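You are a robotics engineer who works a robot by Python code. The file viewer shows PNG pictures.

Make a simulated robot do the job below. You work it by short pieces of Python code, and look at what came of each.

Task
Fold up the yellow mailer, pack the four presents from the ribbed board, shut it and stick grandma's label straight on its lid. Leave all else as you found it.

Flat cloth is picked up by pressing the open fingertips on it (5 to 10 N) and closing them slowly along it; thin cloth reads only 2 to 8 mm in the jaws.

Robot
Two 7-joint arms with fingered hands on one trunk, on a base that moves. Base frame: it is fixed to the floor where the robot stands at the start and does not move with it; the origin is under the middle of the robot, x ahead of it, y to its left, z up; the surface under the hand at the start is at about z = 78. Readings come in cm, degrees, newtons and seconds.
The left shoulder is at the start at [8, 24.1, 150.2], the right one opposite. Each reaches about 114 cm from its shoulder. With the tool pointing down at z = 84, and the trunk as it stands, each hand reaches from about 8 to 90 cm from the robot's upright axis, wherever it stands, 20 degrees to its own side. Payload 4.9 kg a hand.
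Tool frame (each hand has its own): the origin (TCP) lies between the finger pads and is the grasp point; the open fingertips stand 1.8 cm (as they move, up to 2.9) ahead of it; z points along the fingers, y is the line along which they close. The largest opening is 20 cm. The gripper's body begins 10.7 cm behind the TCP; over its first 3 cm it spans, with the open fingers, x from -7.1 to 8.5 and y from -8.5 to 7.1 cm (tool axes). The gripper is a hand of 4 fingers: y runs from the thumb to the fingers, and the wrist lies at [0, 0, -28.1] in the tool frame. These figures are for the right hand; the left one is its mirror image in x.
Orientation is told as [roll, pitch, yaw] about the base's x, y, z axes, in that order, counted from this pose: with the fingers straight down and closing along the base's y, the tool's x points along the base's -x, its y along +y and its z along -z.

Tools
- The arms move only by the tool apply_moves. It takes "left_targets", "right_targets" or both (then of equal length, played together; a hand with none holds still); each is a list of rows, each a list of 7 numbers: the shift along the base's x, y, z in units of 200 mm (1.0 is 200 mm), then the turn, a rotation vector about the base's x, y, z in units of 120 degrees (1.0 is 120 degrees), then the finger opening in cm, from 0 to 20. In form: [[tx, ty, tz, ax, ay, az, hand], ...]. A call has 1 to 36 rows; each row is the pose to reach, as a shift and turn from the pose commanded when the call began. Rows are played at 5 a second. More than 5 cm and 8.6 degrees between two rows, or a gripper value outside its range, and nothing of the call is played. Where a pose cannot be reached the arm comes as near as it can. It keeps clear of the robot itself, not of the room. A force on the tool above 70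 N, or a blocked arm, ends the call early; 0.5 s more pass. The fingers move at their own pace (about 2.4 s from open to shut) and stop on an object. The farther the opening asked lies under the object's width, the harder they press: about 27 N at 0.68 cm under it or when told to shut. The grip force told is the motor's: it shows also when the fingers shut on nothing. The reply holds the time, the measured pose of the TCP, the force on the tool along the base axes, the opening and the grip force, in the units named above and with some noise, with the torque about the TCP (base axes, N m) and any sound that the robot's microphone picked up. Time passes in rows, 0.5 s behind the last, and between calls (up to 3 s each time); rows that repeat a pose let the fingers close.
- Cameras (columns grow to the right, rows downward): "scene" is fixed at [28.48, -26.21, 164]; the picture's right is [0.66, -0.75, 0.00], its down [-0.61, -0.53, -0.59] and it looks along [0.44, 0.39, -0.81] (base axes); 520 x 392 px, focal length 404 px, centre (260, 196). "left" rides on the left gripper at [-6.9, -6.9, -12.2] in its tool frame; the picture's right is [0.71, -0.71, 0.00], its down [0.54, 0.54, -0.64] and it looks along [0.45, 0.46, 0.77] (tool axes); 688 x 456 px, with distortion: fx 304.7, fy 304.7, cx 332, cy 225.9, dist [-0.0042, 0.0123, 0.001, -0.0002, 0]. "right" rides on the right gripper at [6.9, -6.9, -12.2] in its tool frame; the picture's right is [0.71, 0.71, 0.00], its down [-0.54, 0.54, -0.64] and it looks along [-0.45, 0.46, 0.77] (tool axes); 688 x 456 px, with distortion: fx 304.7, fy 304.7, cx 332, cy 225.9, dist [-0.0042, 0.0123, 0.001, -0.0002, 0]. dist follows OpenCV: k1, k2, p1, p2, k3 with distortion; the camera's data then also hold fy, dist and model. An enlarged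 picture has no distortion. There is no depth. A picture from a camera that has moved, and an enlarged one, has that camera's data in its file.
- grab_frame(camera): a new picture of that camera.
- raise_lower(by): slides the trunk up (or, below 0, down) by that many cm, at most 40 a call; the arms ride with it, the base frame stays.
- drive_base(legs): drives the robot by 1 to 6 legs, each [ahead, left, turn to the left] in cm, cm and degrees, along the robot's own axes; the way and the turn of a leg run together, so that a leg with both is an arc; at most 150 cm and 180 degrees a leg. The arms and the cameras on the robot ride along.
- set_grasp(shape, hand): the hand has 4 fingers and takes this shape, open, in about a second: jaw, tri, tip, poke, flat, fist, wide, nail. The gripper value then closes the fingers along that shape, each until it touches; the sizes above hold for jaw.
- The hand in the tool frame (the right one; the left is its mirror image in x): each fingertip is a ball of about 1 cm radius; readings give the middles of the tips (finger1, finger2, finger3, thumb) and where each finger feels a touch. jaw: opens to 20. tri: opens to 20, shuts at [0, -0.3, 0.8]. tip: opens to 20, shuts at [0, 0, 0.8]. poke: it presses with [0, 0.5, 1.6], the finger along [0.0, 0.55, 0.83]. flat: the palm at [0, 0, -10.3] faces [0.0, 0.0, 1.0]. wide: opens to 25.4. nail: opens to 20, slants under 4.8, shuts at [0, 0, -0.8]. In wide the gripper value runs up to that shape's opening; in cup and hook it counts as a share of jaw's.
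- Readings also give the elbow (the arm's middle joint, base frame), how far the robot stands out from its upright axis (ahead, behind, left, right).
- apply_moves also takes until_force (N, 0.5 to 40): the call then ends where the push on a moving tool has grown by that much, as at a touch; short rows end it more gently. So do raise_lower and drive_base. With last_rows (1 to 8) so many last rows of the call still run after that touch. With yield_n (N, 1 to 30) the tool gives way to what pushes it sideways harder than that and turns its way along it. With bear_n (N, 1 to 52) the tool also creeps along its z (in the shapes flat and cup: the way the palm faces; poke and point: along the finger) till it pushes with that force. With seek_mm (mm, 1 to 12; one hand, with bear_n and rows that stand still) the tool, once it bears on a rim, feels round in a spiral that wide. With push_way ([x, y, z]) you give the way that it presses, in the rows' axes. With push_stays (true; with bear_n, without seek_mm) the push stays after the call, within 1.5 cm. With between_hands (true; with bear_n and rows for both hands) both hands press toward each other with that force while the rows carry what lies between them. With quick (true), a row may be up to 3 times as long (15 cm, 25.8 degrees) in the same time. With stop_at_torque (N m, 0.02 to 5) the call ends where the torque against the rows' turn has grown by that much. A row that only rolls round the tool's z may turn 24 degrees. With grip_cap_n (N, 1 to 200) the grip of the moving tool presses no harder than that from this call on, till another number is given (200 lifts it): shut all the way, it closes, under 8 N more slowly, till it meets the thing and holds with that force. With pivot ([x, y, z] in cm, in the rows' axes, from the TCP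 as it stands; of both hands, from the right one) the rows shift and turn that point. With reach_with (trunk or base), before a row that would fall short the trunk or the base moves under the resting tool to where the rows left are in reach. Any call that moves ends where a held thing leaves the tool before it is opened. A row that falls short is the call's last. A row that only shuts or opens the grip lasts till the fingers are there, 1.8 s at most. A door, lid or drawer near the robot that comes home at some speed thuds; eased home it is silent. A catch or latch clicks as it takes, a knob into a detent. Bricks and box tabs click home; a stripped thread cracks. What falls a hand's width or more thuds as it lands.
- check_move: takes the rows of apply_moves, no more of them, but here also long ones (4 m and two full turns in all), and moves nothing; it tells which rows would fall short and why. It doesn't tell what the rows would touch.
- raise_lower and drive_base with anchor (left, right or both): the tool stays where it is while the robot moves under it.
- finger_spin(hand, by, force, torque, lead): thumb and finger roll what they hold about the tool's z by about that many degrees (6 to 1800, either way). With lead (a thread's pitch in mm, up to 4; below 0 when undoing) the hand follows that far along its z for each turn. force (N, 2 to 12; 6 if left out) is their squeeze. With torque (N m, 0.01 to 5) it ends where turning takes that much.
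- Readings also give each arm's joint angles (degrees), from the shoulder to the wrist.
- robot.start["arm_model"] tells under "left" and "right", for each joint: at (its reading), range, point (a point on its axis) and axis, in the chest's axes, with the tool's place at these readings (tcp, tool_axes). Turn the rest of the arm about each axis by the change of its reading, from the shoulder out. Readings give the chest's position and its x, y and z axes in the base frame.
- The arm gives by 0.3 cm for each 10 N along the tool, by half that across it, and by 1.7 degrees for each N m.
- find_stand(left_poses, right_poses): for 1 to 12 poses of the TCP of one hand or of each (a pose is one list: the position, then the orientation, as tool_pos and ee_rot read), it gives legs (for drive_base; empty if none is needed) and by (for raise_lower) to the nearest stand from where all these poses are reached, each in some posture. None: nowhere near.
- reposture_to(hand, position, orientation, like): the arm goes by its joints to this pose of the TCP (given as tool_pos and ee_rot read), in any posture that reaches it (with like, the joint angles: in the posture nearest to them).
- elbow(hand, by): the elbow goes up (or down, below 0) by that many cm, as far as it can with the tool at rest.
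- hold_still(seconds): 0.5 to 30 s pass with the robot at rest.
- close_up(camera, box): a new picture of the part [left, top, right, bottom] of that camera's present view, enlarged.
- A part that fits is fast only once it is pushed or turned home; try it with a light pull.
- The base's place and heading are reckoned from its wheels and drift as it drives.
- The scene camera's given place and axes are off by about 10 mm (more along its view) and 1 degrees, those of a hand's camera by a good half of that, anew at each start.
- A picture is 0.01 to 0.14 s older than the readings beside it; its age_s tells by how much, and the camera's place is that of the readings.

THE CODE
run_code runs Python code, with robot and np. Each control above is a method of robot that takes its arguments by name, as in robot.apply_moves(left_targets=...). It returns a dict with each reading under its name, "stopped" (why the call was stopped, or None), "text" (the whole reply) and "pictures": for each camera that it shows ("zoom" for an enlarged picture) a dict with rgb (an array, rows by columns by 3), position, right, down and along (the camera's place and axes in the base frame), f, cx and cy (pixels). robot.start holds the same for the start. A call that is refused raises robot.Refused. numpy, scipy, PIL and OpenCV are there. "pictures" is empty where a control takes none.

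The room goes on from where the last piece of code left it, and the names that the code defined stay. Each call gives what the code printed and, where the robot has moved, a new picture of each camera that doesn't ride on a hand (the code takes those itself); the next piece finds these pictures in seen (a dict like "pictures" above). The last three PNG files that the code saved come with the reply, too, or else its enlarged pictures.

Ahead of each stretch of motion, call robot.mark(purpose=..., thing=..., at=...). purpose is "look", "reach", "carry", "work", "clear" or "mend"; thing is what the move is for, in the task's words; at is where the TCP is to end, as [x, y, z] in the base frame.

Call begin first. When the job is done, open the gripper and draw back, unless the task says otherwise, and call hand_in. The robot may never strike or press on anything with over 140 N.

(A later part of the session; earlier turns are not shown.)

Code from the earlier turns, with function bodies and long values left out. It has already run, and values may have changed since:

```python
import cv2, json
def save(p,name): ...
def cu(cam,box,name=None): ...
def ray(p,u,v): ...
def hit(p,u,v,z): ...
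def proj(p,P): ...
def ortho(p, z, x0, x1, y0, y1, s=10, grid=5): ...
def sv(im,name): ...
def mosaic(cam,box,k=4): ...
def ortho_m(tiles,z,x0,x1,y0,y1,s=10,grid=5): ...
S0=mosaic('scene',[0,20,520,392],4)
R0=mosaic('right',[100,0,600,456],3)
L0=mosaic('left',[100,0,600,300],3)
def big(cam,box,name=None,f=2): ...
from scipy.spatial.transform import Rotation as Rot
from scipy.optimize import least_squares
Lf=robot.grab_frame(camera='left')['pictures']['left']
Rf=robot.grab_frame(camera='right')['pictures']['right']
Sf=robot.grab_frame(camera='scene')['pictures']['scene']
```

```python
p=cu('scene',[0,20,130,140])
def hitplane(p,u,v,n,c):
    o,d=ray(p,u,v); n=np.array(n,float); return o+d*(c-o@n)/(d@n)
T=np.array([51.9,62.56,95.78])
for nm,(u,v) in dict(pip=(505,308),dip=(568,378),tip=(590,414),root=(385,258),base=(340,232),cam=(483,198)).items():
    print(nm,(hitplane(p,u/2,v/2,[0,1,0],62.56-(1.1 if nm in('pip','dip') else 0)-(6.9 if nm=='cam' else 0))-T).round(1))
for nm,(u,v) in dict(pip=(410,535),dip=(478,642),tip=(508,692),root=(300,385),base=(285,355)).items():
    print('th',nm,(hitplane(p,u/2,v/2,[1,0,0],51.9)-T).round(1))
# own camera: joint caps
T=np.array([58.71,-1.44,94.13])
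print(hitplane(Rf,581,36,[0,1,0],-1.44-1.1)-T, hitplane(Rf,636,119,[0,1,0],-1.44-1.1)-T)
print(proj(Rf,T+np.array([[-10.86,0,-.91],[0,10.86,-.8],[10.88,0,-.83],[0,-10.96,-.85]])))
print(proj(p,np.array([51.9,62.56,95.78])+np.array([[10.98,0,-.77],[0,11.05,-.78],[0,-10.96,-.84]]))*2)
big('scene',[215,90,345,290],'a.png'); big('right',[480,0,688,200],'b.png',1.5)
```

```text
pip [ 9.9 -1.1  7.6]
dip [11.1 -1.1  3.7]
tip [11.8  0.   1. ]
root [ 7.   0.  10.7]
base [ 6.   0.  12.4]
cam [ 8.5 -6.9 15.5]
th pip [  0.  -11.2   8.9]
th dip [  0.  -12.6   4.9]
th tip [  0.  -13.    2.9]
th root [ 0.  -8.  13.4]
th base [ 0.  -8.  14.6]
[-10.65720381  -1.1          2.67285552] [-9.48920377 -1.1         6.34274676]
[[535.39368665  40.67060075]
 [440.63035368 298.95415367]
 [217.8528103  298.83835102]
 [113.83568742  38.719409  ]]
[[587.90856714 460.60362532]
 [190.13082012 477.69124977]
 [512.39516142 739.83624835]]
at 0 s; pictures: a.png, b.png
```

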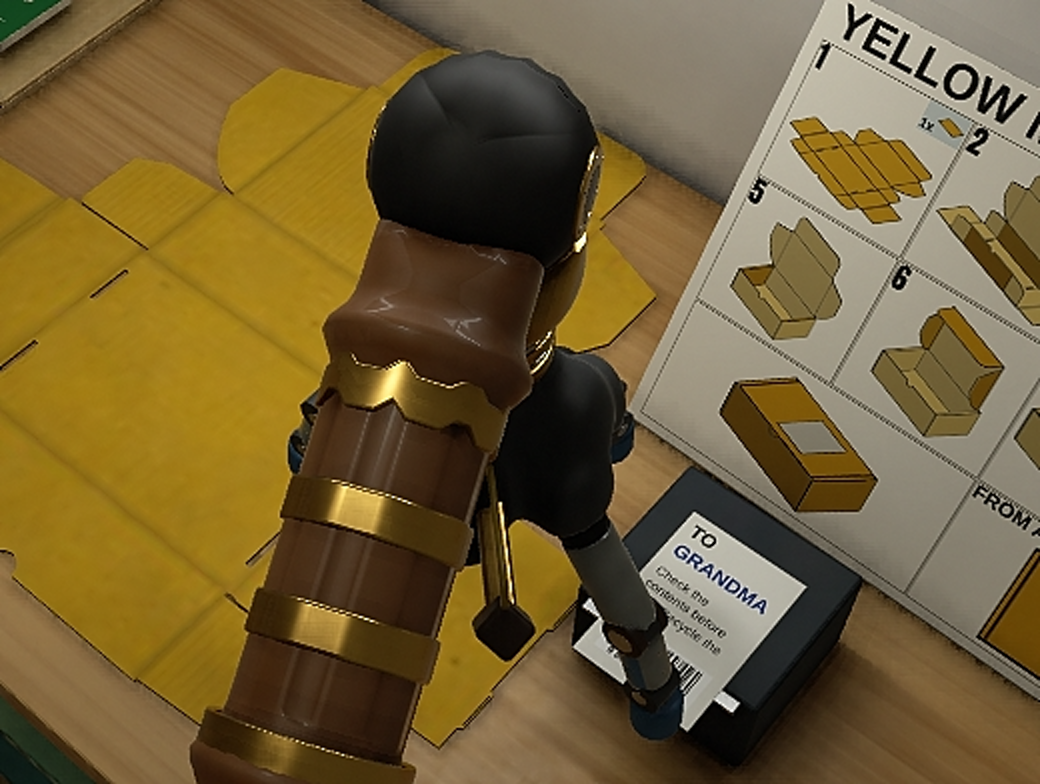

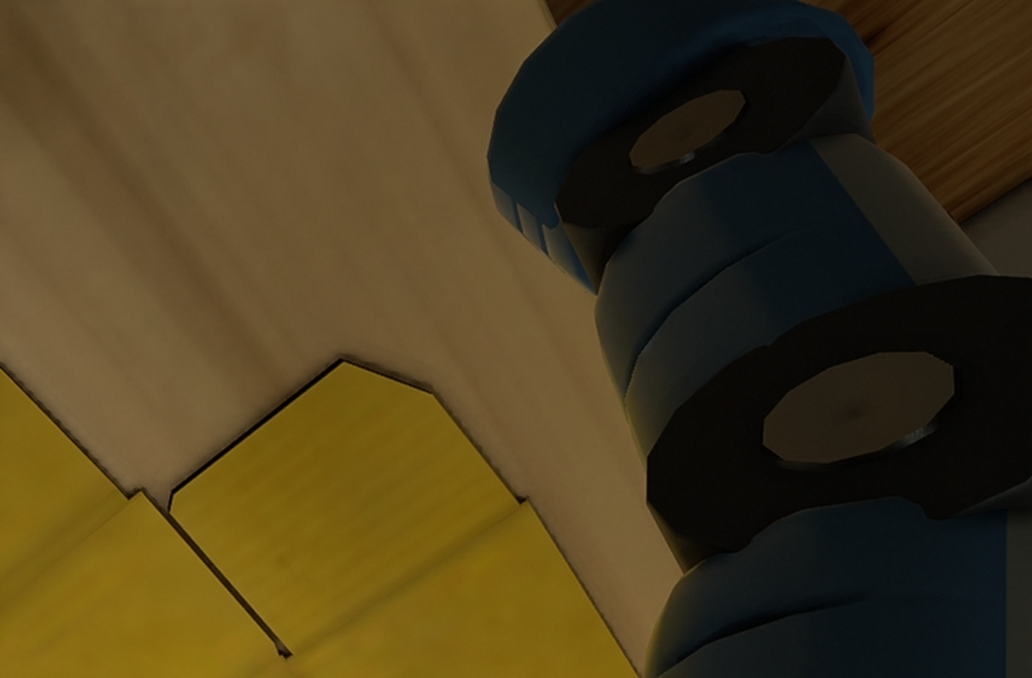

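```python
AM=robot.start['arm_model']
R00=np.diag([-1.,1,-1])
def RPY(r,p,y): return Rot.from_euler('xyz',[r,p,y],degrees=True).as_matrix()@R00
def toRPY(R): return Rot.from_matrix(R@R00).as_euler('xyz',degrees=True)
def rot(ax,deg):
    ax={'x':[1,0,0],'y':[0,1,0],'z':[0,0,1]}[ax] if isinstance(ax,str) else ax
    ax=np.array(ax,float); return Rot.from_rotvec(ax/np.linalg.norm(ax)*np.radians(deg)).as_matrix()
def _rod(a,t):
    K=np.array([[0,-a[2],a[1]],[a[2],0,-a[0]],[-a[1],a[0],0]]); return np.eye(3)+np.sin(t)*K+(1-np.cos(t))*K@K
_A={h:(np.array(AM[h]['at']),np.array(AM[h]['point']),np.array(AM[h]['axis'])/np.linalg.norm(AM[h]['axis'],axis=1)[:,None],np.array(AM[h]['tcp']),np.array(AM[h]['tool_axes']).T,np.array(AM[h]['range'])) for h in('left','right')}
def fk(h,q,chest):
    at,P,A,tcp,Rt,_=_A[h]; R=np.eye(3); t=np.zeros(3); pts=[]
    for i in range(7):
        pts.append(R@P[i]+t+chest)
        Ri=_rod(A[i],np.radians(q[i]-at[i])); t=t+R@(P[i]-Ri@P[i]); R=R@Ri
    return R@tcp+t+chest,R@Rt,np.array(pts)
def ik(h,p,R,chest,q0,w=0.004):
    rg=_A[h][5]; q0=np.clip(q0,rg[:,0]+.01,rg[:,1]-.01)
    def f(q):
        pp,RR,_=fk(h,q,chest)
        return np.r_[pp-p,Rot.from_matrix(RR@R.T).as_rotvec()*30,w*(q-q0)]
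    s=least_squares(f,q0,bounds=(rg[:,0],rg[:,1]),max_nfev=60)
    return s.x,np.linalg.norm(s.fun[:6])
ST=dict(robot.start)
for h in('left','right'):
    print(fk(h,ST[h+'_joint angles'],np.array(ST['chest position']))[0],ST[h+'_tool_pos'])
qL=np.array(ST['left_joint angles']);qR=np.array(ST['right_joint angles'])
tests=[('left',[92,41,78.4],RPY(0,0,90)),('left',[92,41,78.4],RPY(0,0,-90)),('left',[50,36,78.4],RPY(0,0,90)),('left',[50,36,78.4],RPY(0,0,-90)),('left',[55,55,78.4],RPY(0,0,0)),
('right',[50,20,78.4],RPY(0,0,90)),('right',[50,20,78.4],RPY(0,0,-90)),('right',[92,15,78.4],RPY(0,0,90)),('right',[92,15,78.4],RPY(0,0,-90)),('right',[63,1,78.4],RPY(0,0,0)),('right',[63,20,95],RPY(0,0,0)),('left',[63,36,95],RPY(0,0,0)),('left',[91,73,80],RPY(0,0,0))]
for ch in([.5,28,150.3],[6,28,150.3],[8,28,145],[6,28,158]):
    print(ch)
    for h,p,R in tests:
        q,e=ik(h,np.array(p,float),R,np.array(ch),qL if h=='left' else qR)
        print('  ',h,p,toRPY(R).round(),q.round(),round(e,1),fk(h,q,np.array(ch))[2][3].round())
```

```text
[51.80673388 62.61733868 96.47529839] [51.9, 62.56, 95.78]
[58.63100208 -1.44077034 94.62856429] [58.71, -1.44, 94.13]
[0.5, 28, 150.3]
   left [92, 41, 78.4] [ 0.  0. 90.] [-17.  63. 102.  18. -88. -52. 172.] 7.3 [ 47.  45. 129.]
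   left [92, 41, 78.4] [  0.   0. -90.] [ -8.  56.   5.  11.  -4. -59.   7.] 7.1 [ 47.  47. 129.]
   left [50, 36, 78.4] [ 0.  0. 90.] [-81.  56. 121.  98. -49. -70. 146.] 0.0 [ 17.  17. 123.]
   left [50, 36, 78.4] [  0.   0. -90.] [-13.  -1.  -8.  98.   0. -97.  21.] 0.0 [ 11.  51. 106.]
   left [55, 55, 78.4] [0. 0. 0.] [ -2.   2.   6.  95.  -0. -97.  86.] 0.0 [ 14.  52. 106.]
   right [50, 20, 78.4] [ 0.  0. 90.] [ -30.   -1.    8.   98.    0.  -97. -159.] 0.0 [ 11.   5. 106.]
   right [50, 20, 78.4] [  0.   0. -90.] [-28.  -1.   7.  98.   0. -97.  21.] 0.0 [ 11.   5. 106.]
   right [92, 15, 78.4] [ 0.  0. 90.] [  -3.   57.  -47.   11.   42.  -57. -167.] 7.1 [ 47.   9. 129.]
   right [92, 15, 78.4] [  0.   0. -90.] [-10.  56.  20.  11. -18. -59.   5.] 7.1 [ 47.   9. 129.]
   right [63, 1, 78.4] [0. 0. 0.] [-10.  13.  16.  82.  -4. -94. -96.] 0.0 [ 22.   5. 108.]
   right [63, 20, 95] [0. 0. 0.] [ -26.   19.   12.   96.   -4. -115.  -77.] 0.0 [ 25.  11. 109.]
   left [63, 36, 95] [0. 0. 0.] [ -26.   19.   12.   97.   -4. -115.  102.] 0.0 [ 25.  45. 109.]
   left [91, 73, 80] [0. 0. 0.] [ 13.  57.   8.  11.  -7. -60.  75.] 7.2 [ 47.  62. 130.]
[6, 28, 150.3]
   left [92, 41, 78.4] [ 0.  0. 90.] [-19.  62. 103.  21. -88. -56. 172.] 3.7 [ 52.  43. 129.]
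   left [92, 41, 78.4] [  0.   0. -90.] [ -9.  55.   7.  11.  -7. -62.   7.] 3.3 [ 52.  46. 128.]
   left [50, 36, 78.4] [ 0.  0. 90.] [-79.  66. 133. 104. -50. -60. 134.] 0.0 [ 24.  13. 130.]
   left [50, 36, 78.4] [  0.   0. -90.] [-13.  -8. -10. 104.  -1. -97.  22.] 0.0 [ 12.  52. 106.]
   left [55, 55, 78.4] [0. 0. 0.] [  3.  -5.   1. 102.   0. -97.  86.] 0.0 [ 14.  52. 105.]
   right [50, 20, 78.4] [ 0.  0. 90.] [ -37.   -8.   12.  104.    2.  -97. -154.] 0.0 [ 13.   2. 105.]
   right [50, 20, 78.4] [  0.   0. -90.] [-23.  -7.  -1. 104.  -0. -97.  24.] 0.0 [ 12.   3. 105.]
   right [92, 15, 78.4] [ 0.  0. 90.] [  -5.   55.  -30.   11.   26.  -62. -169.] 3.3 [ 52.   9. 128.]
   right [92, 15, 78.4] [  0.   0. -90.] [-10.  55.  19.  11. -17. -62.   6.] 3.3 [ 52.   9. 128.]
   right [63, 1, 78.4] [0. 0. 0.] [-14.   5.  19.  91.  -2. -96. -95.] 0.0 [ 22.   4. 106.]
   right [63, 20, 95] [0. 0. 0.] [ -66.   20.   59.  105.  -19. -115.  -89.] 0.0 [ 24.  18. 109.]
   left [63, 36, 95] [0. 0. 0.] [  30.   20.  -59.  105.   19. -115.  125.] 0.0 [ 30.  57. 109.]
   left [91, 73, 80] [0. 0. 0.] [ 14.  56.  13.  11. -11. -63.  73.] 3.5 [ 52.  62. 129.]
[8, 28, 145]
   left [92, 41, 78.4] [ 0.  0. 90.] [-22.  64.  97.  27. -83. -63. 172.] 0.6 [ 54.  41. 125.]
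   left [92, 41, 78.4] [  0.   0. -90.] [-10.  56.  14.  16. -12. -71.   6.] 0.1 [ 54.  46. 123.]
   left [50, 36, 78.4] [ 0.  0. 90.] [-82.  71. 133. 113. -51. -63. 131.] 0.0 [ 24.  11. 128.]
   left [50, 36, 78.4] [  0.   0. -90.] [ -13.   -9.  -10.  113.   -2. -104.   23.] 0.0 [ 12.  52. 100.]
   left [55, 55, 78.4] [0. 0. 0.] [   5.   -7.   -0.  111.    0. -104.   85.] 0.0 [ 14.  52. 100.]
   right [50, 20, 78.4] [ 0.  0. 90.] [ -39.   -9.   12.  113.    2. -104. -152.] 0.0 [ 14.   1. 100.]
   right [50, 20, 78.4] [  0.   0. -90.] [ -22.   -9.   -3.  113.   -0. -104.   25.] 0.0 [ 13.   3. 100.]
   right [92, 15, 78.4] [ 0.  0. 90.] [  -8.   56.   -1.   16.    1.  -72. -171.] 0.1 [ 54.   9. 123.]
   right [92, 15, 78.4] [  0.   0. -90.] [-10.  56.  11.  16. -10. -71.   7.] 0.1 [ 54.  10. 123.]
   right [63, 1, 78.4] [0. 0. 0.] [ -15.    3.   19.  101.   -1. -104.  -94.] 0.0 [ 22.   4. 101.]
   right [63, 20, 95] [0. 0. 0.] [ -78.   34.   78.  112.  -38. -115. -106.] 0.0 [ 25.  28. 109.]
   left [63, 36, 95] [0. 0. 0.] [  41.   34.  -78.  113.   37. -115.  143.] 0.0 [ 38.  66. 109.]
   left [91, 73, 80] [0. 0. 0.] [ 13.  59.  19.  13. -18. -71.  72.] 0.3 [ 54.  63. 125.]
[6, 28, 158]
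   left [92, 41, 78.4] [ 0.  0. 90.] [-17.  57. 104.  18. -88. -48. 172.] 6.8 [ 50.  45. 133.]
   left [92, 41, 78.4] [  0.   0. -90.] [ -8.  50.   3.  11.  -3. -54.   7.] 6.6 [ 50.  47. 133.]
   left [50, 36, 78.4] [ 0.  0. 90.] [-74.  62. 138.  93. -50. -52. 134.] 0.0 [ 26.  16. 134.]
   left [50, 36, 78.4] [  0.   0. -90.] [-12.  -7. -10.  93.  -1. -86.  22.] 0.0 [ 12.  52. 113.]
   left [55, 55, 78.4] [0. 0. 0.] [  3.  -5.   1.  91.   0. -86.  86.] 0.0 [ 14.  52. 113.]
   right [50, 20, 78.4] [ 0.  0. 90.] [ -37.   -7.   11.   93.    1.  -87. -154.] 0.0 [ 13.   2. 113.]
   right [50, 20, 78.4] [  0.   0. -90.] [-24.  -7.   0.  93.  -0. -87.  24.] 0.0 [ 13.   3. 113.]
   right [92, 15, 78.4] [ 0.  0. 90.] [  -4.   51.  -40.   11.   34.  -53. -167.] 6.6 [ 50.   9. 133.]
   right [92, 15, 78.4] [  0.   0. -90.] [-10.  50.  14.  11. -12. -54.   7.] 6.6 [ 50.   9. 133.]
   right [63, 1, 78.4] [0. 0. 0.] [-13.   6.  19.  79.  -2. -85. -95.] 0.0 [ 22.   4. 114.]
   right [63, 20, 95] [0. 0. 0.] [ -26.    9.    9.   98.   -2. -107.  -73.] 0.0 [ 24.   8. 115.]
   left [63, 36, 95] [0. 0. 0.] [ -20.    9.    3.   98.   -0. -107.  107.] 0.0 [ 24.  48. 115.]
   left [91, 73, 80] [0. 0. 0.] [ 14.  51.  11.  11.  -9. -55.  74.] 6.6 [ 50.  62. 133.]
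at 0 s; pictures: none, as the robot has not moved
```

```python
from scipy.spatial.transform import Slerp
CMD={}
def meas(h): return np.array(ST[h+'_tool_pos'],float),RPY(*ST[h+'_ee_rot'])
def sync(h,g=None):
    p,R=meas(h); CMD[h]=[p,R,CMD[h][2] if (g is None and h in CMD) else (20 if g is None else g)]
sync('left');sync('right')
LOG=[]
def upd(r,show=True):
    for k,v in r.items():
        if k not in('pictures',): ST[k]=v
    LOG.append({k:v for k,v in r.items() if k!='pictures'})
    if show: brief(r)
    return r
def brief(r):
    known=('tool_pos','ee_rot','ft_force','moment','opening','grasp_force','shape','fingertips','joint angles','elbow','trunk travel','robot x','stands out','chest','clock')
    ex=[l for l in r['text'].split('\n') if l.strip() and not any(k in l.split(':')[0] for k in known)]
    print('t',r.get('clock'),'stopped:',r['stopped'],'|',' / '.join(ex))
    for h in('left','right'):
        if h+'_tool_pos' in r: print('  ',h[0].upper(),r[h+'_tool_pos'],r[h+'_ee_rot'],'F',r[h+'_ft_force'],'op',r[h+'_opening'],'gf',r[h+'_grasp_force'],'q',np.round(r[h+'_joint angles']).astype(int).tolist(),'el',np.round(r[h+'_elbow']).astype(int).tolist())
def ang(Ra,Rb): return np.degrees(np.linalg.norm(Rot.from_matrix(Rb@Ra.T).as_rotvec()))
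def path(h,wps,step=3.5,dstep=7.,n=None,ease=True,start=None,smooth=True):
    """wps: list of (p,R,g); None keeps. returns list of poses"""
    cur=start or CMD[h]; W=[[np.array(cur[0],float),cur[1],cur[2]]]
    for w in wps:
        w=list(w)+[None]*(3-len(w))
        W.append([W[-1][0] if w[0] is None else np.array(w[0],float),W[-1][1] if w[1] is None else w[1],W[-1][2] if w[2] is None else w[2]])
    d=np.array([max(np.linalg.norm(b[0]-a[0])/step,ang(a[1],b[1])/dstep,abs(b[2]-a[2])/2.0,1e-3) for a,b in zip(W,W[1:])])
    s=np.r_[0,np.cumsum(d)]
    if n is None: n=int(np.ceil(s[-1]*(1.2 if ease else 1)-1e-6))
    n=max(n,1)
    t=np.arange(1,n+1)/n
    if ease: t=t-0.16*np.sin(2*np.pi*t)/(2*np.pi)*1.2
    t=np.clip(t,0,1)*s[-1]
    P=np.array([w[0] for w in W])
    if smooth and len(W)>2:
        from scipy.interpolate import PchipInterpolator
        Pt=PchipInterpolator(s,P)(t)
    else: Pt=np.stack([np.interp(t,s,P[:,i]) for i in range(3)],1)
    Rt=Slerp(s,Rot.from_matrix([w[1] for w in W]))(np.clip(t,0,s[-1])).as_matrix()
    G=np.interp(t,s,[w[2] for w in W])
    return [(Pt[i],Rt[i],G[i]) for i in range(n)]
def rows(h,poses):
    p0,R0,_=CMD[h]
    return [list(map(float,np.r_[(p-p0)/20,np.degrees(Rot.from_matrix(R@R0.T).as_rotvec())/120,np.clip(g,0,25.4)])) for p,R,g in poses]
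def pad(a,n): return list(a)+[a[-1]]*(n-len(a))
def _args(L,R):
    n=max(len(L) if L else 0,len(R) if R else 0); kw={}
    if L: kw['left_targets']=rows('left',pad(L,n))
    if R: kw['right_targets']=rows('right',pad(R,n))
    return kw
def chk(L=None,R=None):
    r=robot.check_move(**_args(L,R)); print('check:',r['text'][:700]); return r
def play(L=None,R=None,show=True,**kw):
    r=robot.apply_moves(**_args(L,R),**kw); upd(r,show)
    for h,P in(('left',L),('right',R)):
        if P:
            CMD[h]=[np.array(P[-1][0]),P[-1][1],P[-1][2]]
            if r['stopped'] or 'bear_n' in kw or 'yield_n' in kw: sync(h)
    return r
def shape(h,s):
    r=upd(robot.set_grasp(shape=s,hand=h)); CMD[h][2]=25.4 if s=='wide' else 20; print(r[h+'_fingertips']); return r
def mark(purpose,thing,at): robot.mark(purpose=purpose,thing=thing,at=[float(x) for x in at])
def gf(cam,name=None,f=1):
    p=robot.grab_frame(camera=cam)['pictures'][cam]
    if name: sv(cv2.resize(p['rgb'],None,fx=f,fy=f,interpolation=cv2.INTER_CUBIC),name)
    return p
POSE0={h:meas(h) for h in('left','right')}
mark('reach','yellow mailer',[48,50,88])
shape('left','nail')
gf('left','a.png'); big('scene',[0,10,150,150],'b.png')
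```

```text
t 0.9 stopped: None | 
   L [51.88, 62.56, 95.82] [-0.1, 0.2, 0.0] F [-0.1, -0.5, -0.7] op 19.98 gf 0.2 q [21, 22, 26, 96, -10, -116, 40] el [26, 33, 110]
   R [58.73, -1.41, 94.16] [-0.1, 0.1, -0.1] F [-0.5, -0.5, -1.1] op 19.98 gf 0.0 q [-30, 16, 7, 100, -2, -115, -68] el [22, -16, 108]
[[-14.32, 0.07, -1.03], [-0.03, 11.05, 0.78], [14.29, -0.06, -1.05], [0.0, -10.96, 0.84]]
at 1 s; pictures: scene, a.png, b.png
```

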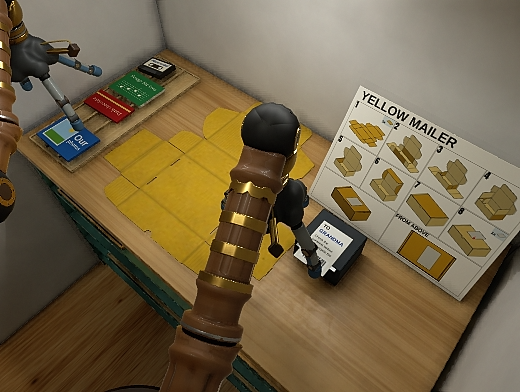

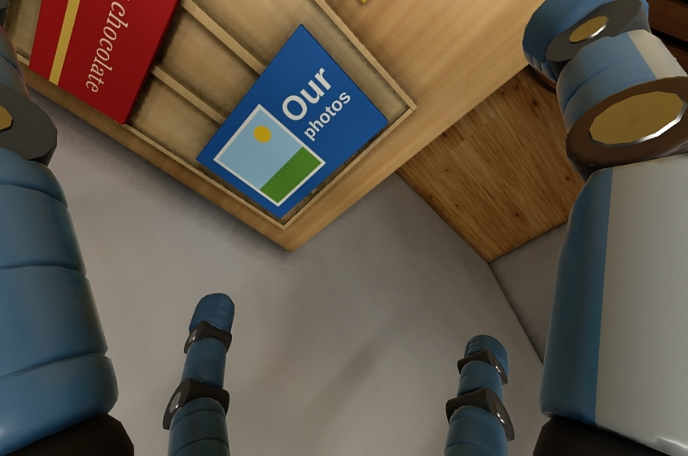

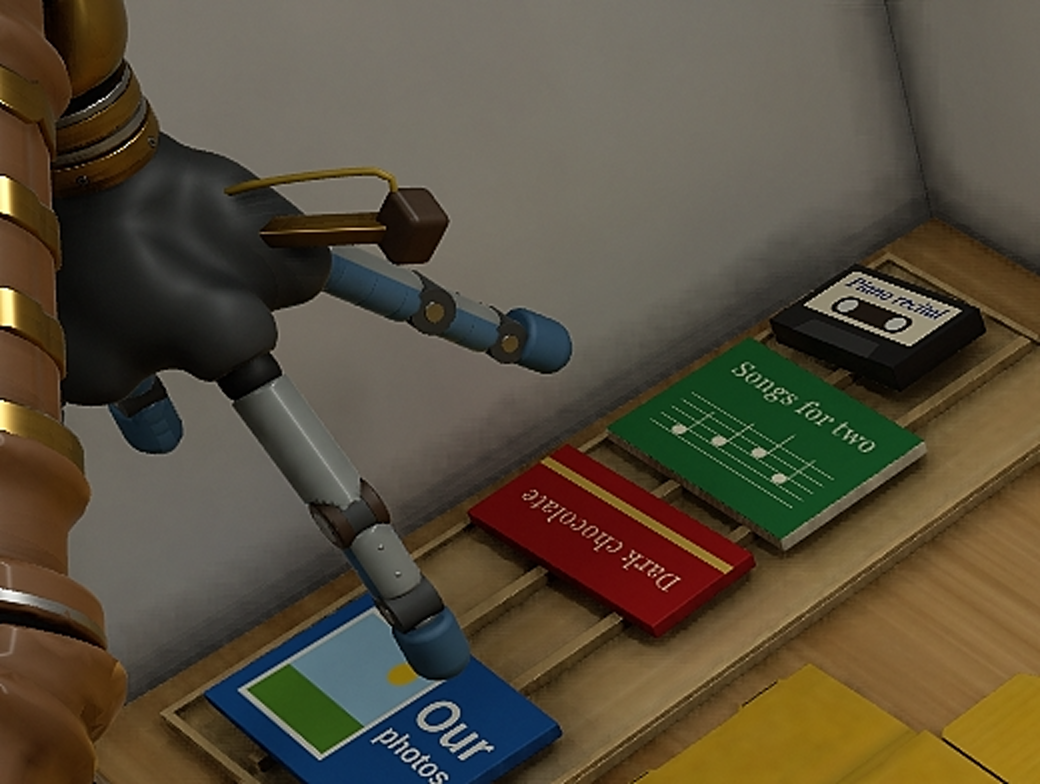

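```python
L1=mosaic('left',[0,0,600,300],3)
L=path('left',[([47,48,87],RPY(0,0,-90),4.5)])
chk(L)
r=play(L); print(r['left_fingertips'])
gf('left','a.png',1.5); big('scene',[40,60,260,260],'b.png')
```

```text
check: every row is in reach
left fingertips at the last pose, as now bent (base frame): [[46.9, 33.7, 88.3], [57.9, 48.0, 86.3], [46.9, 62.3, 88.2], [35.9, 48.0, 86.3]]
t 5.3 stopped: None | left joints allow a turn about the tool's z of: [140.0, -200.0]
   L [46.96, 48.03, 87.27] [-0.1, -0.3, -89.8] F [-1.0, -0.3, -1.0] op 4.63 gf 0.1 q [18, 1, 14, 108, 0, -110, -32] el [12, 27, 105]
   R [58.73, -1.41, 94.17] [-0.1, 0.1, -0.1] F [-0.8, -0.3, -0.2] op 19.98 gf 0.0 q [-30, 16, 7, 100, -2, -115, -68] el [22, -16, 108]
[[-14.55, 0.0, -1.3], [-0.03, 3.24, -0.8], [14.59, 0.05, -1.25], [0.08, -3.26, -0.78]]
at 5 s; pictures: scene, a.png, b.png
```

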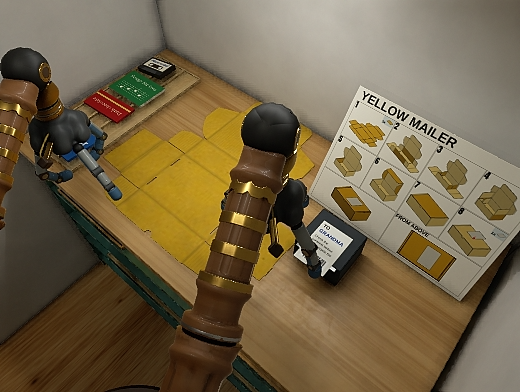

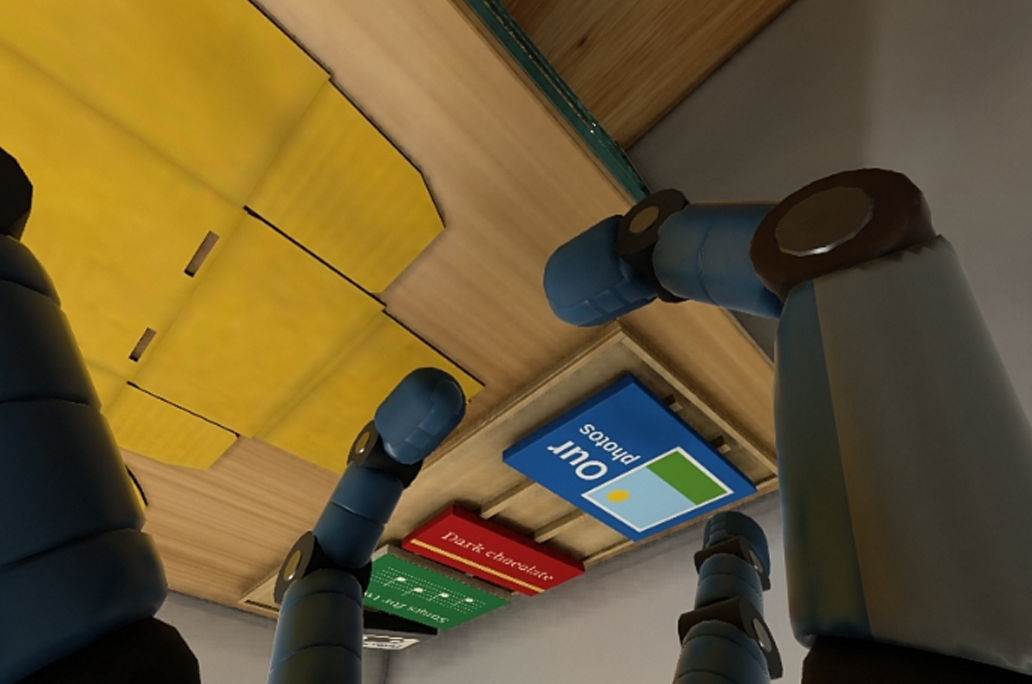

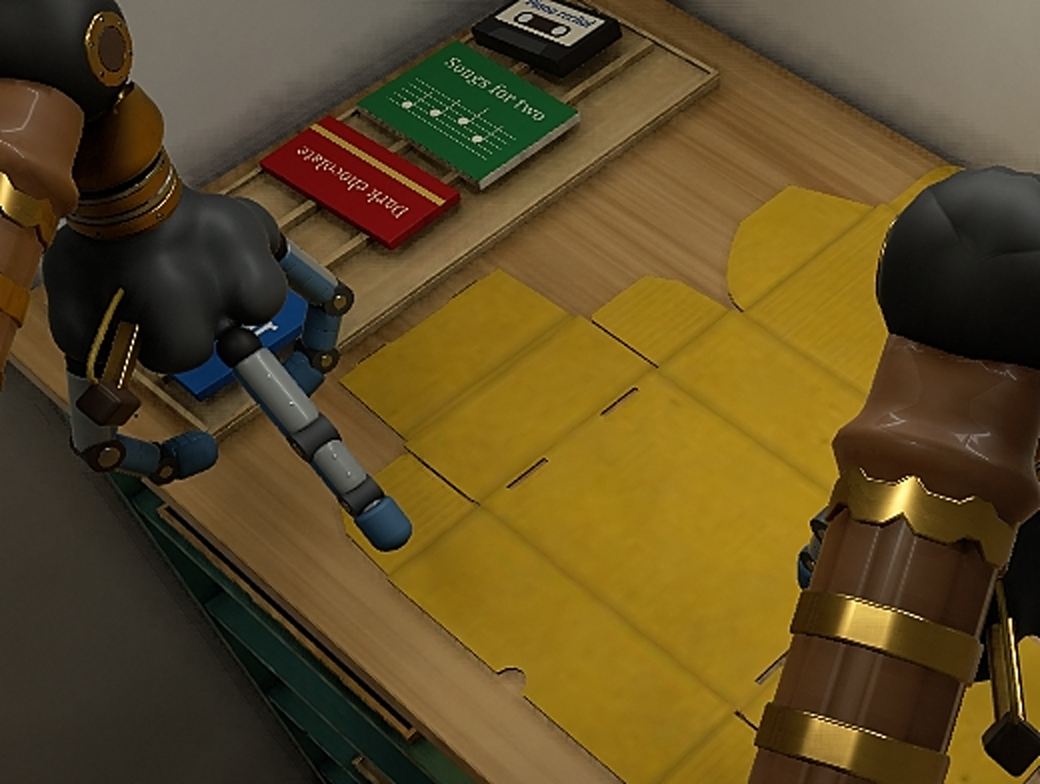

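```python
L2=mosaic('left',[0,0,600,456],3); POSE2={h:meas(h) for h in('left','right')}
big('left',[350,110,490,230],'a.png',1.5)
big('scene',[45,135,130,200],'b.png')
mark('reach','yellow mailer',[66,26.5,94])
r=upd(robot.drive_base(legs=[[7,28,0]],anchor='left'))
print(r['text'])
sync('left');sync('right')
gf('right','c.png',1.5)
```

```text
t 11.9 stopped: None | 
   L [46.4, 49.27, 87.28] [-0.1, -0.3, -89.2] F [0.3, -0.1, 0.0] op 4.66 gf 0.1 q [4, -17, -9, 125, -2, -108, 4] el [6, 52, 106]
   R [65.64, 28.13, 94.05] [-0.1, 0.2, 0.6] F [0.2, 0.1, 0.0] op 19.98 gf 0.0 q [-30, 16, 7, 100, -2, -115, -68] el [29, 13, 108]
clock: 11.9
left_tool_pos: [46.4, 49.27, 87.28]
left_ee_rot: [-0.1, -0.3, -89.2]
left_ft_force: [0.3, -0.1, 0.0]
left_moment: [0.0, -0.02, -0.01]
left_opening: 4.66
left_grasp_force: 0.1
left_shape: nail
left_fingertips: [[-14.55, 0.0, -1.3], [-0.03, 3.24, -0.8], [14.59, 0.05, -1.25], [0.08, -3.26, -0.78]]
left_joint angles: [3.8, -16.6, -8.8, 125.0, -2.5, -108.5, 4.1]
left_elbow: [6.04, 51.8, 106.15]
right_tool_pos: [65.64, 28.13, 94.05]
right_ee_rot: [-0.1, 0.2, 0.6]
right_ft_force: [0.2, 0.1, 0.0]
right_moment: [-0.01, -0.01, -0.01]
right_opening: 19.98
right_grasp_force: 0.0
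right_shape: jaw
right_fingertips: [[10.86, 0.01, 0.91], [0.03, 10.86, 0.8], [-10.88, -0.03, 0.83], [0.02, -10.96, 0.85]]
right_joint angles: [-29.8, 16.0, 6.8, 99.5, -2.1, -115.3, -67.7]
right_elbow: [29.32, 12.62, 108.27]
trunk travel left (down, up): [-52.0, 32.0]
robot x, y, heading: [6.97, 28.94, 0.7]
stands out: [70.7, 30.0, 35.9, 34.7]
chest position: [7.2, 29.09, 150.16]
chest axes: [[0.9999, 0.0103, -0.0024], [-0.0103, 0.9999, -0.0004], [0.0024, 0.0004, 1.0]]
at 12 s; pictures: scene, a.png, b.png, c.png
```

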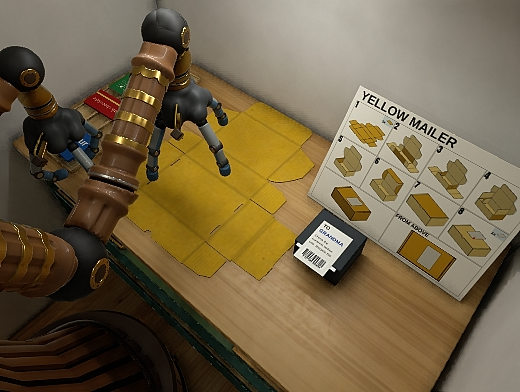

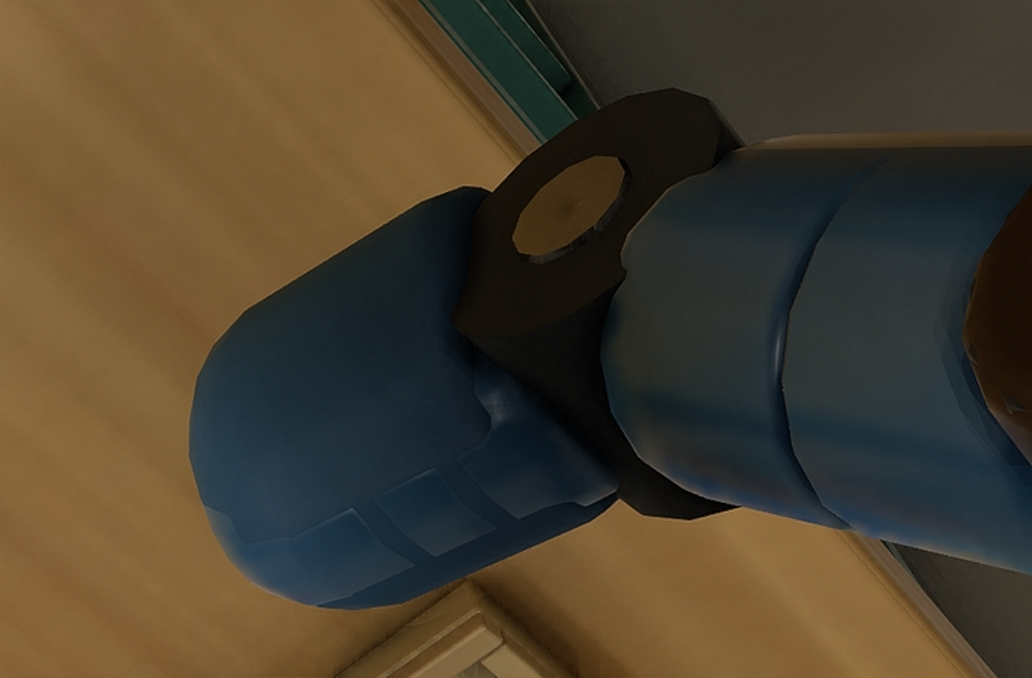

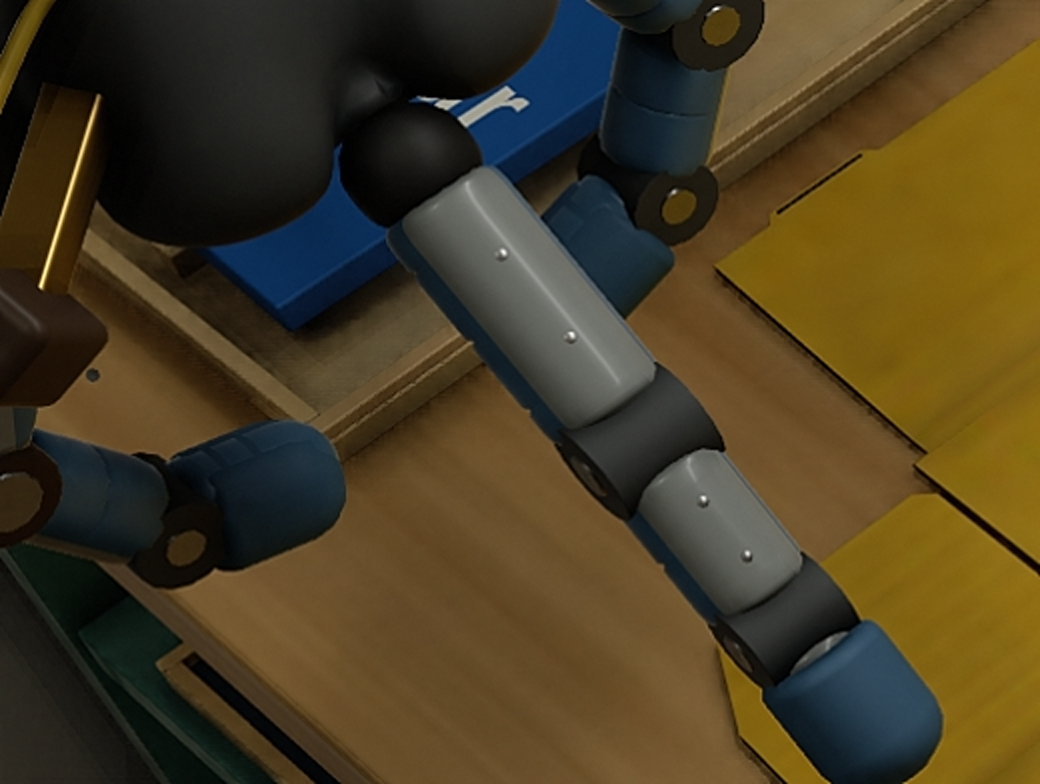

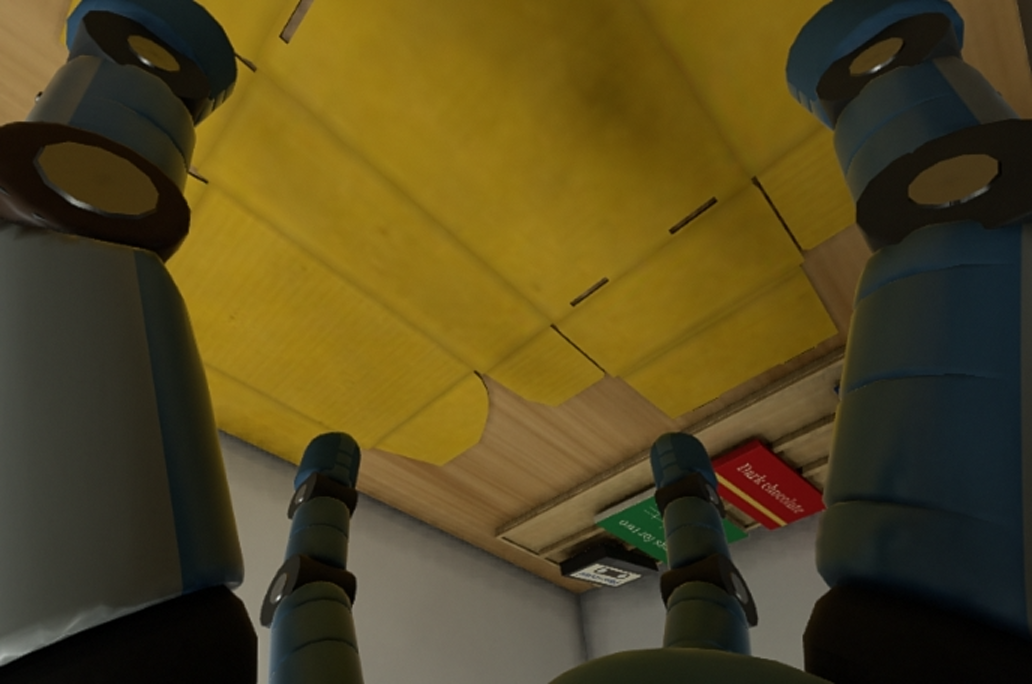

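```python
R3=mosaic('right',[0,0,688,400],3); L3=mosaic('left',[0,0,600,456],3); S3=mosaic('scene',[0,20,400,320],4); POSE3={h:meas(h) for h in('left','right')}
for nm,Tl in(('a',R3),('b',L3),('c',S3)):
    sv(ortho_m(Tl,78.3,42,106,-4,62,16),nm+'.png')
```

```text
at 12 s; pictures: a.png, b.png, c.png
```

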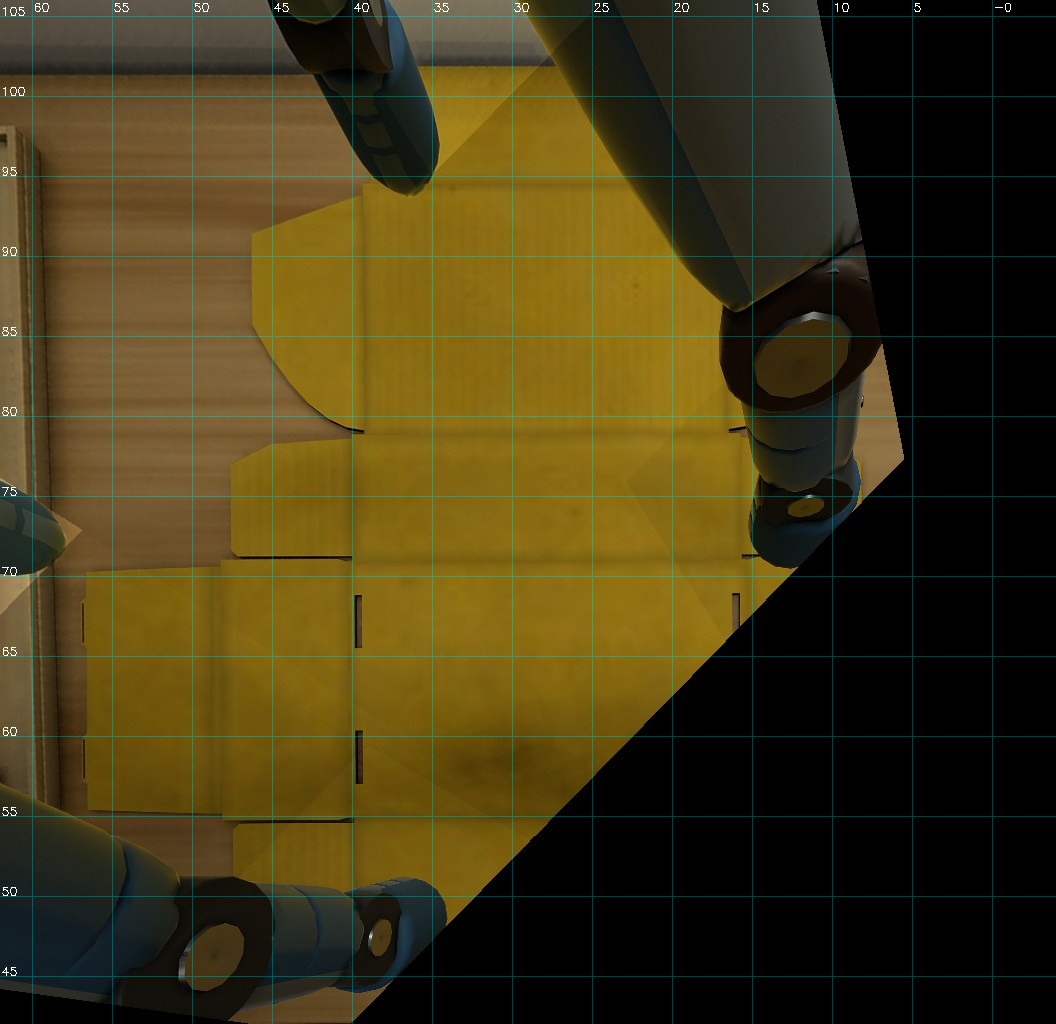

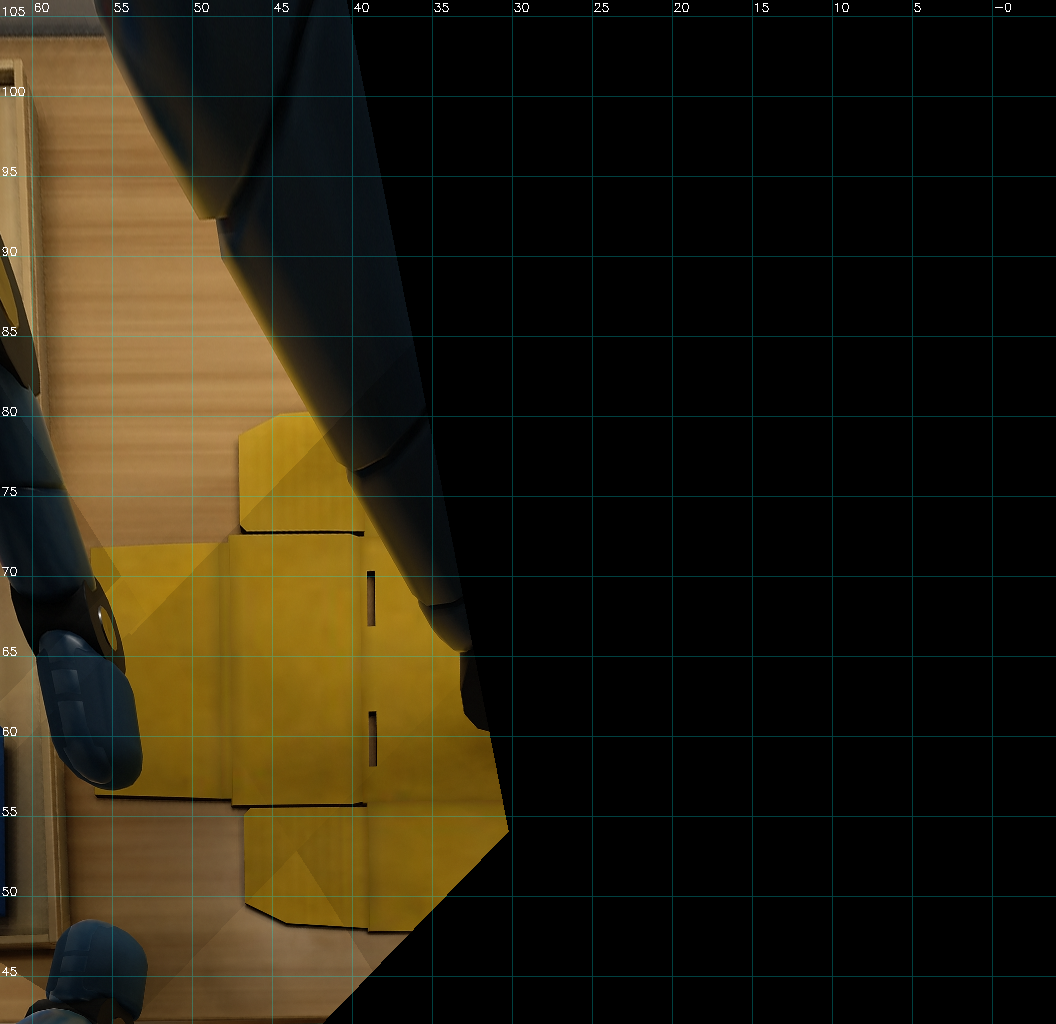

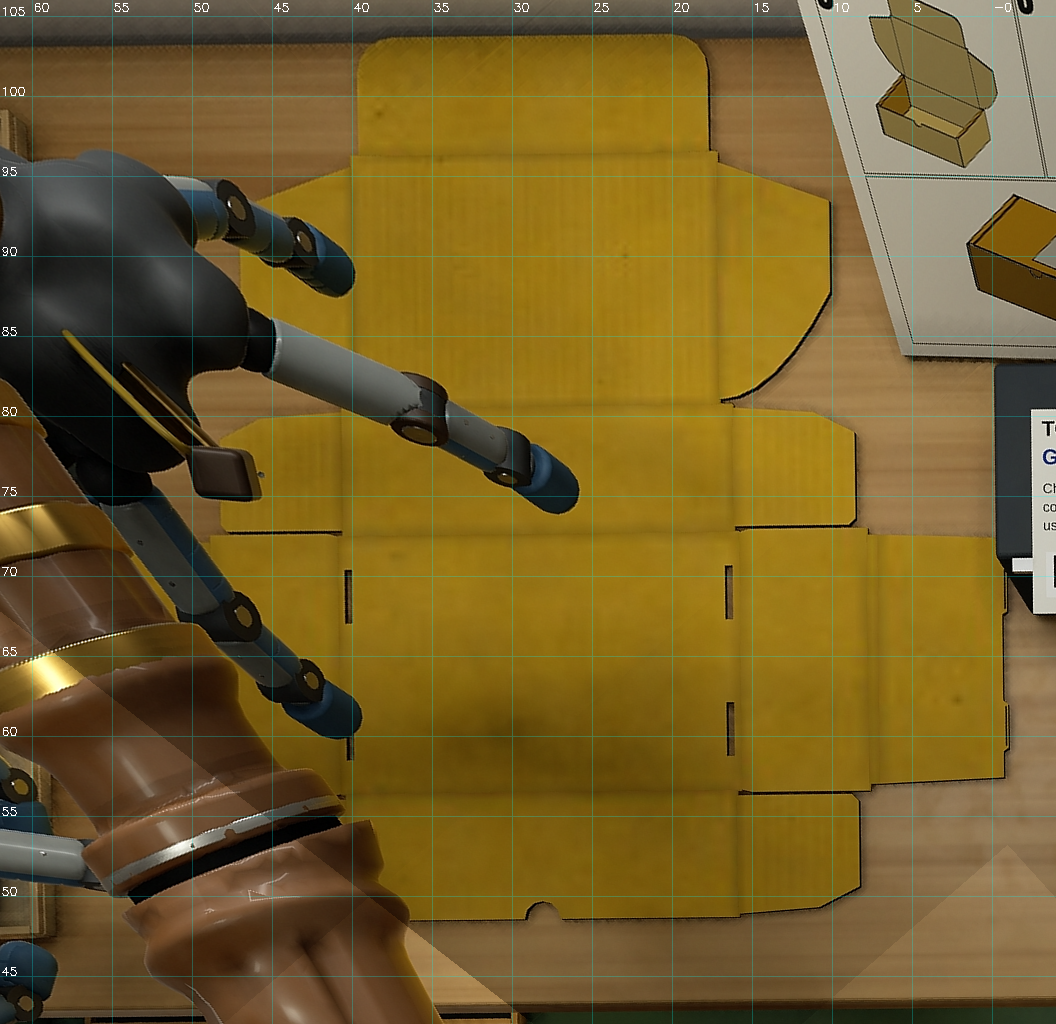

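```python
def camR(p):
    M=np.array([p['right'],p['down'],p['along']],float).T; U,_,Vt=np.linalg.svd(M); return U@Vt
CAL={c:np.zeros(6) for c in('left','right','scene')}   # cam-frame rotvec(deg), translation(cm)
DRIFT=np.zeros(3)  # frame0 -> present frame (x,y,deg about (60,28))
def corr(p,cam,old=False,cal=None,dr=None):
    c=(cal or CAL)[cam]; R=camR(p); o=np.array(p['position'],float)+R@c[3:]; R=R@Rot.from_rotvec(np.radians(c[:3])).as_matrix()
    if old:
        d=DRIFT if dr is None else dr; Rz=rot('z',d[2]+1e-12); c0=np.array([60,28,0.]); o=Rz@(o-c0)+c0+[d[0],d[1],0]; R=Rz@R
    q=dict(p); q.update(position=o,right=R[:,0],down=R[:,1],along=R[:,2]); return q
VIEWS={'R0':(R0,'right',True),'L1':(L1,'left',True),'L2':(L2,'left',True),'S0':(S0,'scene',True),'S3':(S3,'scene',True),'R3':(R3,'right',False),'L3':(L3,'left',False)}
def nray(v,P,corrected=False):  # unit ray in camera frame for a world point seen in (nominal or corrected) view
    T,c,old=VIEWS[v]; p=corr(T[0],c,old) if corrected else T[0]
    d=(np.atleast_2d(P)-p['position'])@camR(p); return d/np.linalg.norm(d,axis=1)[:,None]
def o16(c,r): return [106-r/16,62-c/16,78.3]
def o25(c,r): return [76-r/25,44-c/25,78.]
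man=[('R3',o16(358.5,621.5),(4.22,11.87)),('R3',o16(359.5,757),(-4.22,11.87)),('R3',o16(87,572),(7.45,28.8)),('R3',o16(88,809),(-7.45,28.8)),('R3',o16(252,234),(28.5,18.45)),
('L3',o16(371,598.5),(4.22,11.87)),('L3',o16(373,739),(-4.22,11.87)),('L3',o16(96,794),(-7.45,28.8)),('L3',o16(245,902),(-14.1,19.75)),('L3',o16(240,434),(14.1,19.75)),
('S3',o16(349,596.5),(4.22,11.87)),('S3',o16(729,592),(4.22,-11.87)),('S3',o16(731,728.5),(-4.22,-11.87)),('S3',o16(1005,777),(-7.45,-28.8)),('S3',o16(830,201),(28.5,-18.45)),('S3',o16(860,886),(-14.1,-19.75)),
('R0',o25(696,218),(4.22,-11.87)),('R0',o25(697,432),(-4.22,-11.87)),('R0',o25(100,434),(-4.22,11.87)),('R0',o25(1123,511),(-7.45,-28.8)),('R0',o25(897,679),(-14.1,-19.75))]
MAN=[(v,nray(v,P)[0],np.array(uv)) for v,P,uv in man]
for (u,v),uv in [((202,253),(-4.22,11.87)),((142,344),(4.22,11.87)),((444,225),(-14.1,19.75)),((484,385),(-7.45,28.8))]:
    d=np.array([(u/1.5-332)/304.7,(v/1.5-225.9)/304.7,1]); MAN.append(('L2',d/np.linalg.norm(d),np.array(uv)))
def cviews(cal,dr):
    out={}
    for v,(T,c,old) in VIEWS.items():
        q=corr(T[0],c,old,cal,dr); out[v]=(q['position'],np.array([q['right'],q['down'],q['along']]).T)
    return out
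def onplane(V,v,d,z):
    o,R=V[v]; w=np.atleast_2d(d)@R.T; return o+w*((z-o[2])/w[:,2])[:,None]
def toB(P,B):
    c,s=np.cos(np.radians(B[2])),np.sin(np.radians(B[2])); d=P[...,:2]-B[:2]; return np.stack([c*d[...,0]+s*d[...,1],-s*d[...,0]+c*d[...,1]],-1)
def fromB(uv,B):
    uv=np.asarray(uv,float);c,s=np.cos(np.radians(B[2])),np.sin(np.radians(B[2])); return np.stack([B[0]+c*uv[...,0]-s*uv[...,1],B[1]+s*uv[...,0]+c*uv[...,1]],-1)
def unpack(x): return {'left':x[0:6],'right':x[6:12],'scene':x[12:18]},x[18:21],x[21:24],x[24]
SIG=np.r_[[.5]*3,[.4]*3,[.5]*3,[.4]*3,[1]*3,[1,1,1.5],[1,1,.7]]
def f0(x):
    cal,dr,B,zt=unpack(x); V=cviews(cal,dr)
    res=[(toB(onplane(V,v,d,zt),B)[0]-uv*x[25])/.08 for v,d,uv in MAN]
    return np.r_[np.ravel(res),x[:21]/SIG,(zt-78.3)/.4]
x=np.r_[np.zeros(21),63,28,0,78.3,1]
s=least_squares(f0,x); X=s.x; print(X.round(2),np.std(s.fun[:50]))
CAL,DRIFT,BL,ZT=unpack(X.copy())
def CT(v): T,c,old=VIEWS[v]; return [corr(p,c,old) for p in T]
ims=[ortho_m(CT(v),81,44,100,56,82,14,grid=5) for v in('S0','L1','L2','R3')]
sv(np.hstack(ims),'a.png')
```

```text
[ 4.200e-01  3.200e-01  3.600e-01  3.100e-01  2.000e-02  2.400e-01
 -6.000e-02  1.200e-01 -8.000e-02 -4.000e-01 -3.000e-02 -5.000e-02
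 -3.400e-01  1.000e-02  2.700e-01 -5.300e-01  8.500e-01 -2.800e-01
  2.500e-01  1.600e-01 -4.000e-02  6.319e+01  2.741e+01  3.700e-01
  7.852e+01  9.900e-01] 0.3755109317129339
at 12 s; pictures: a.png
```

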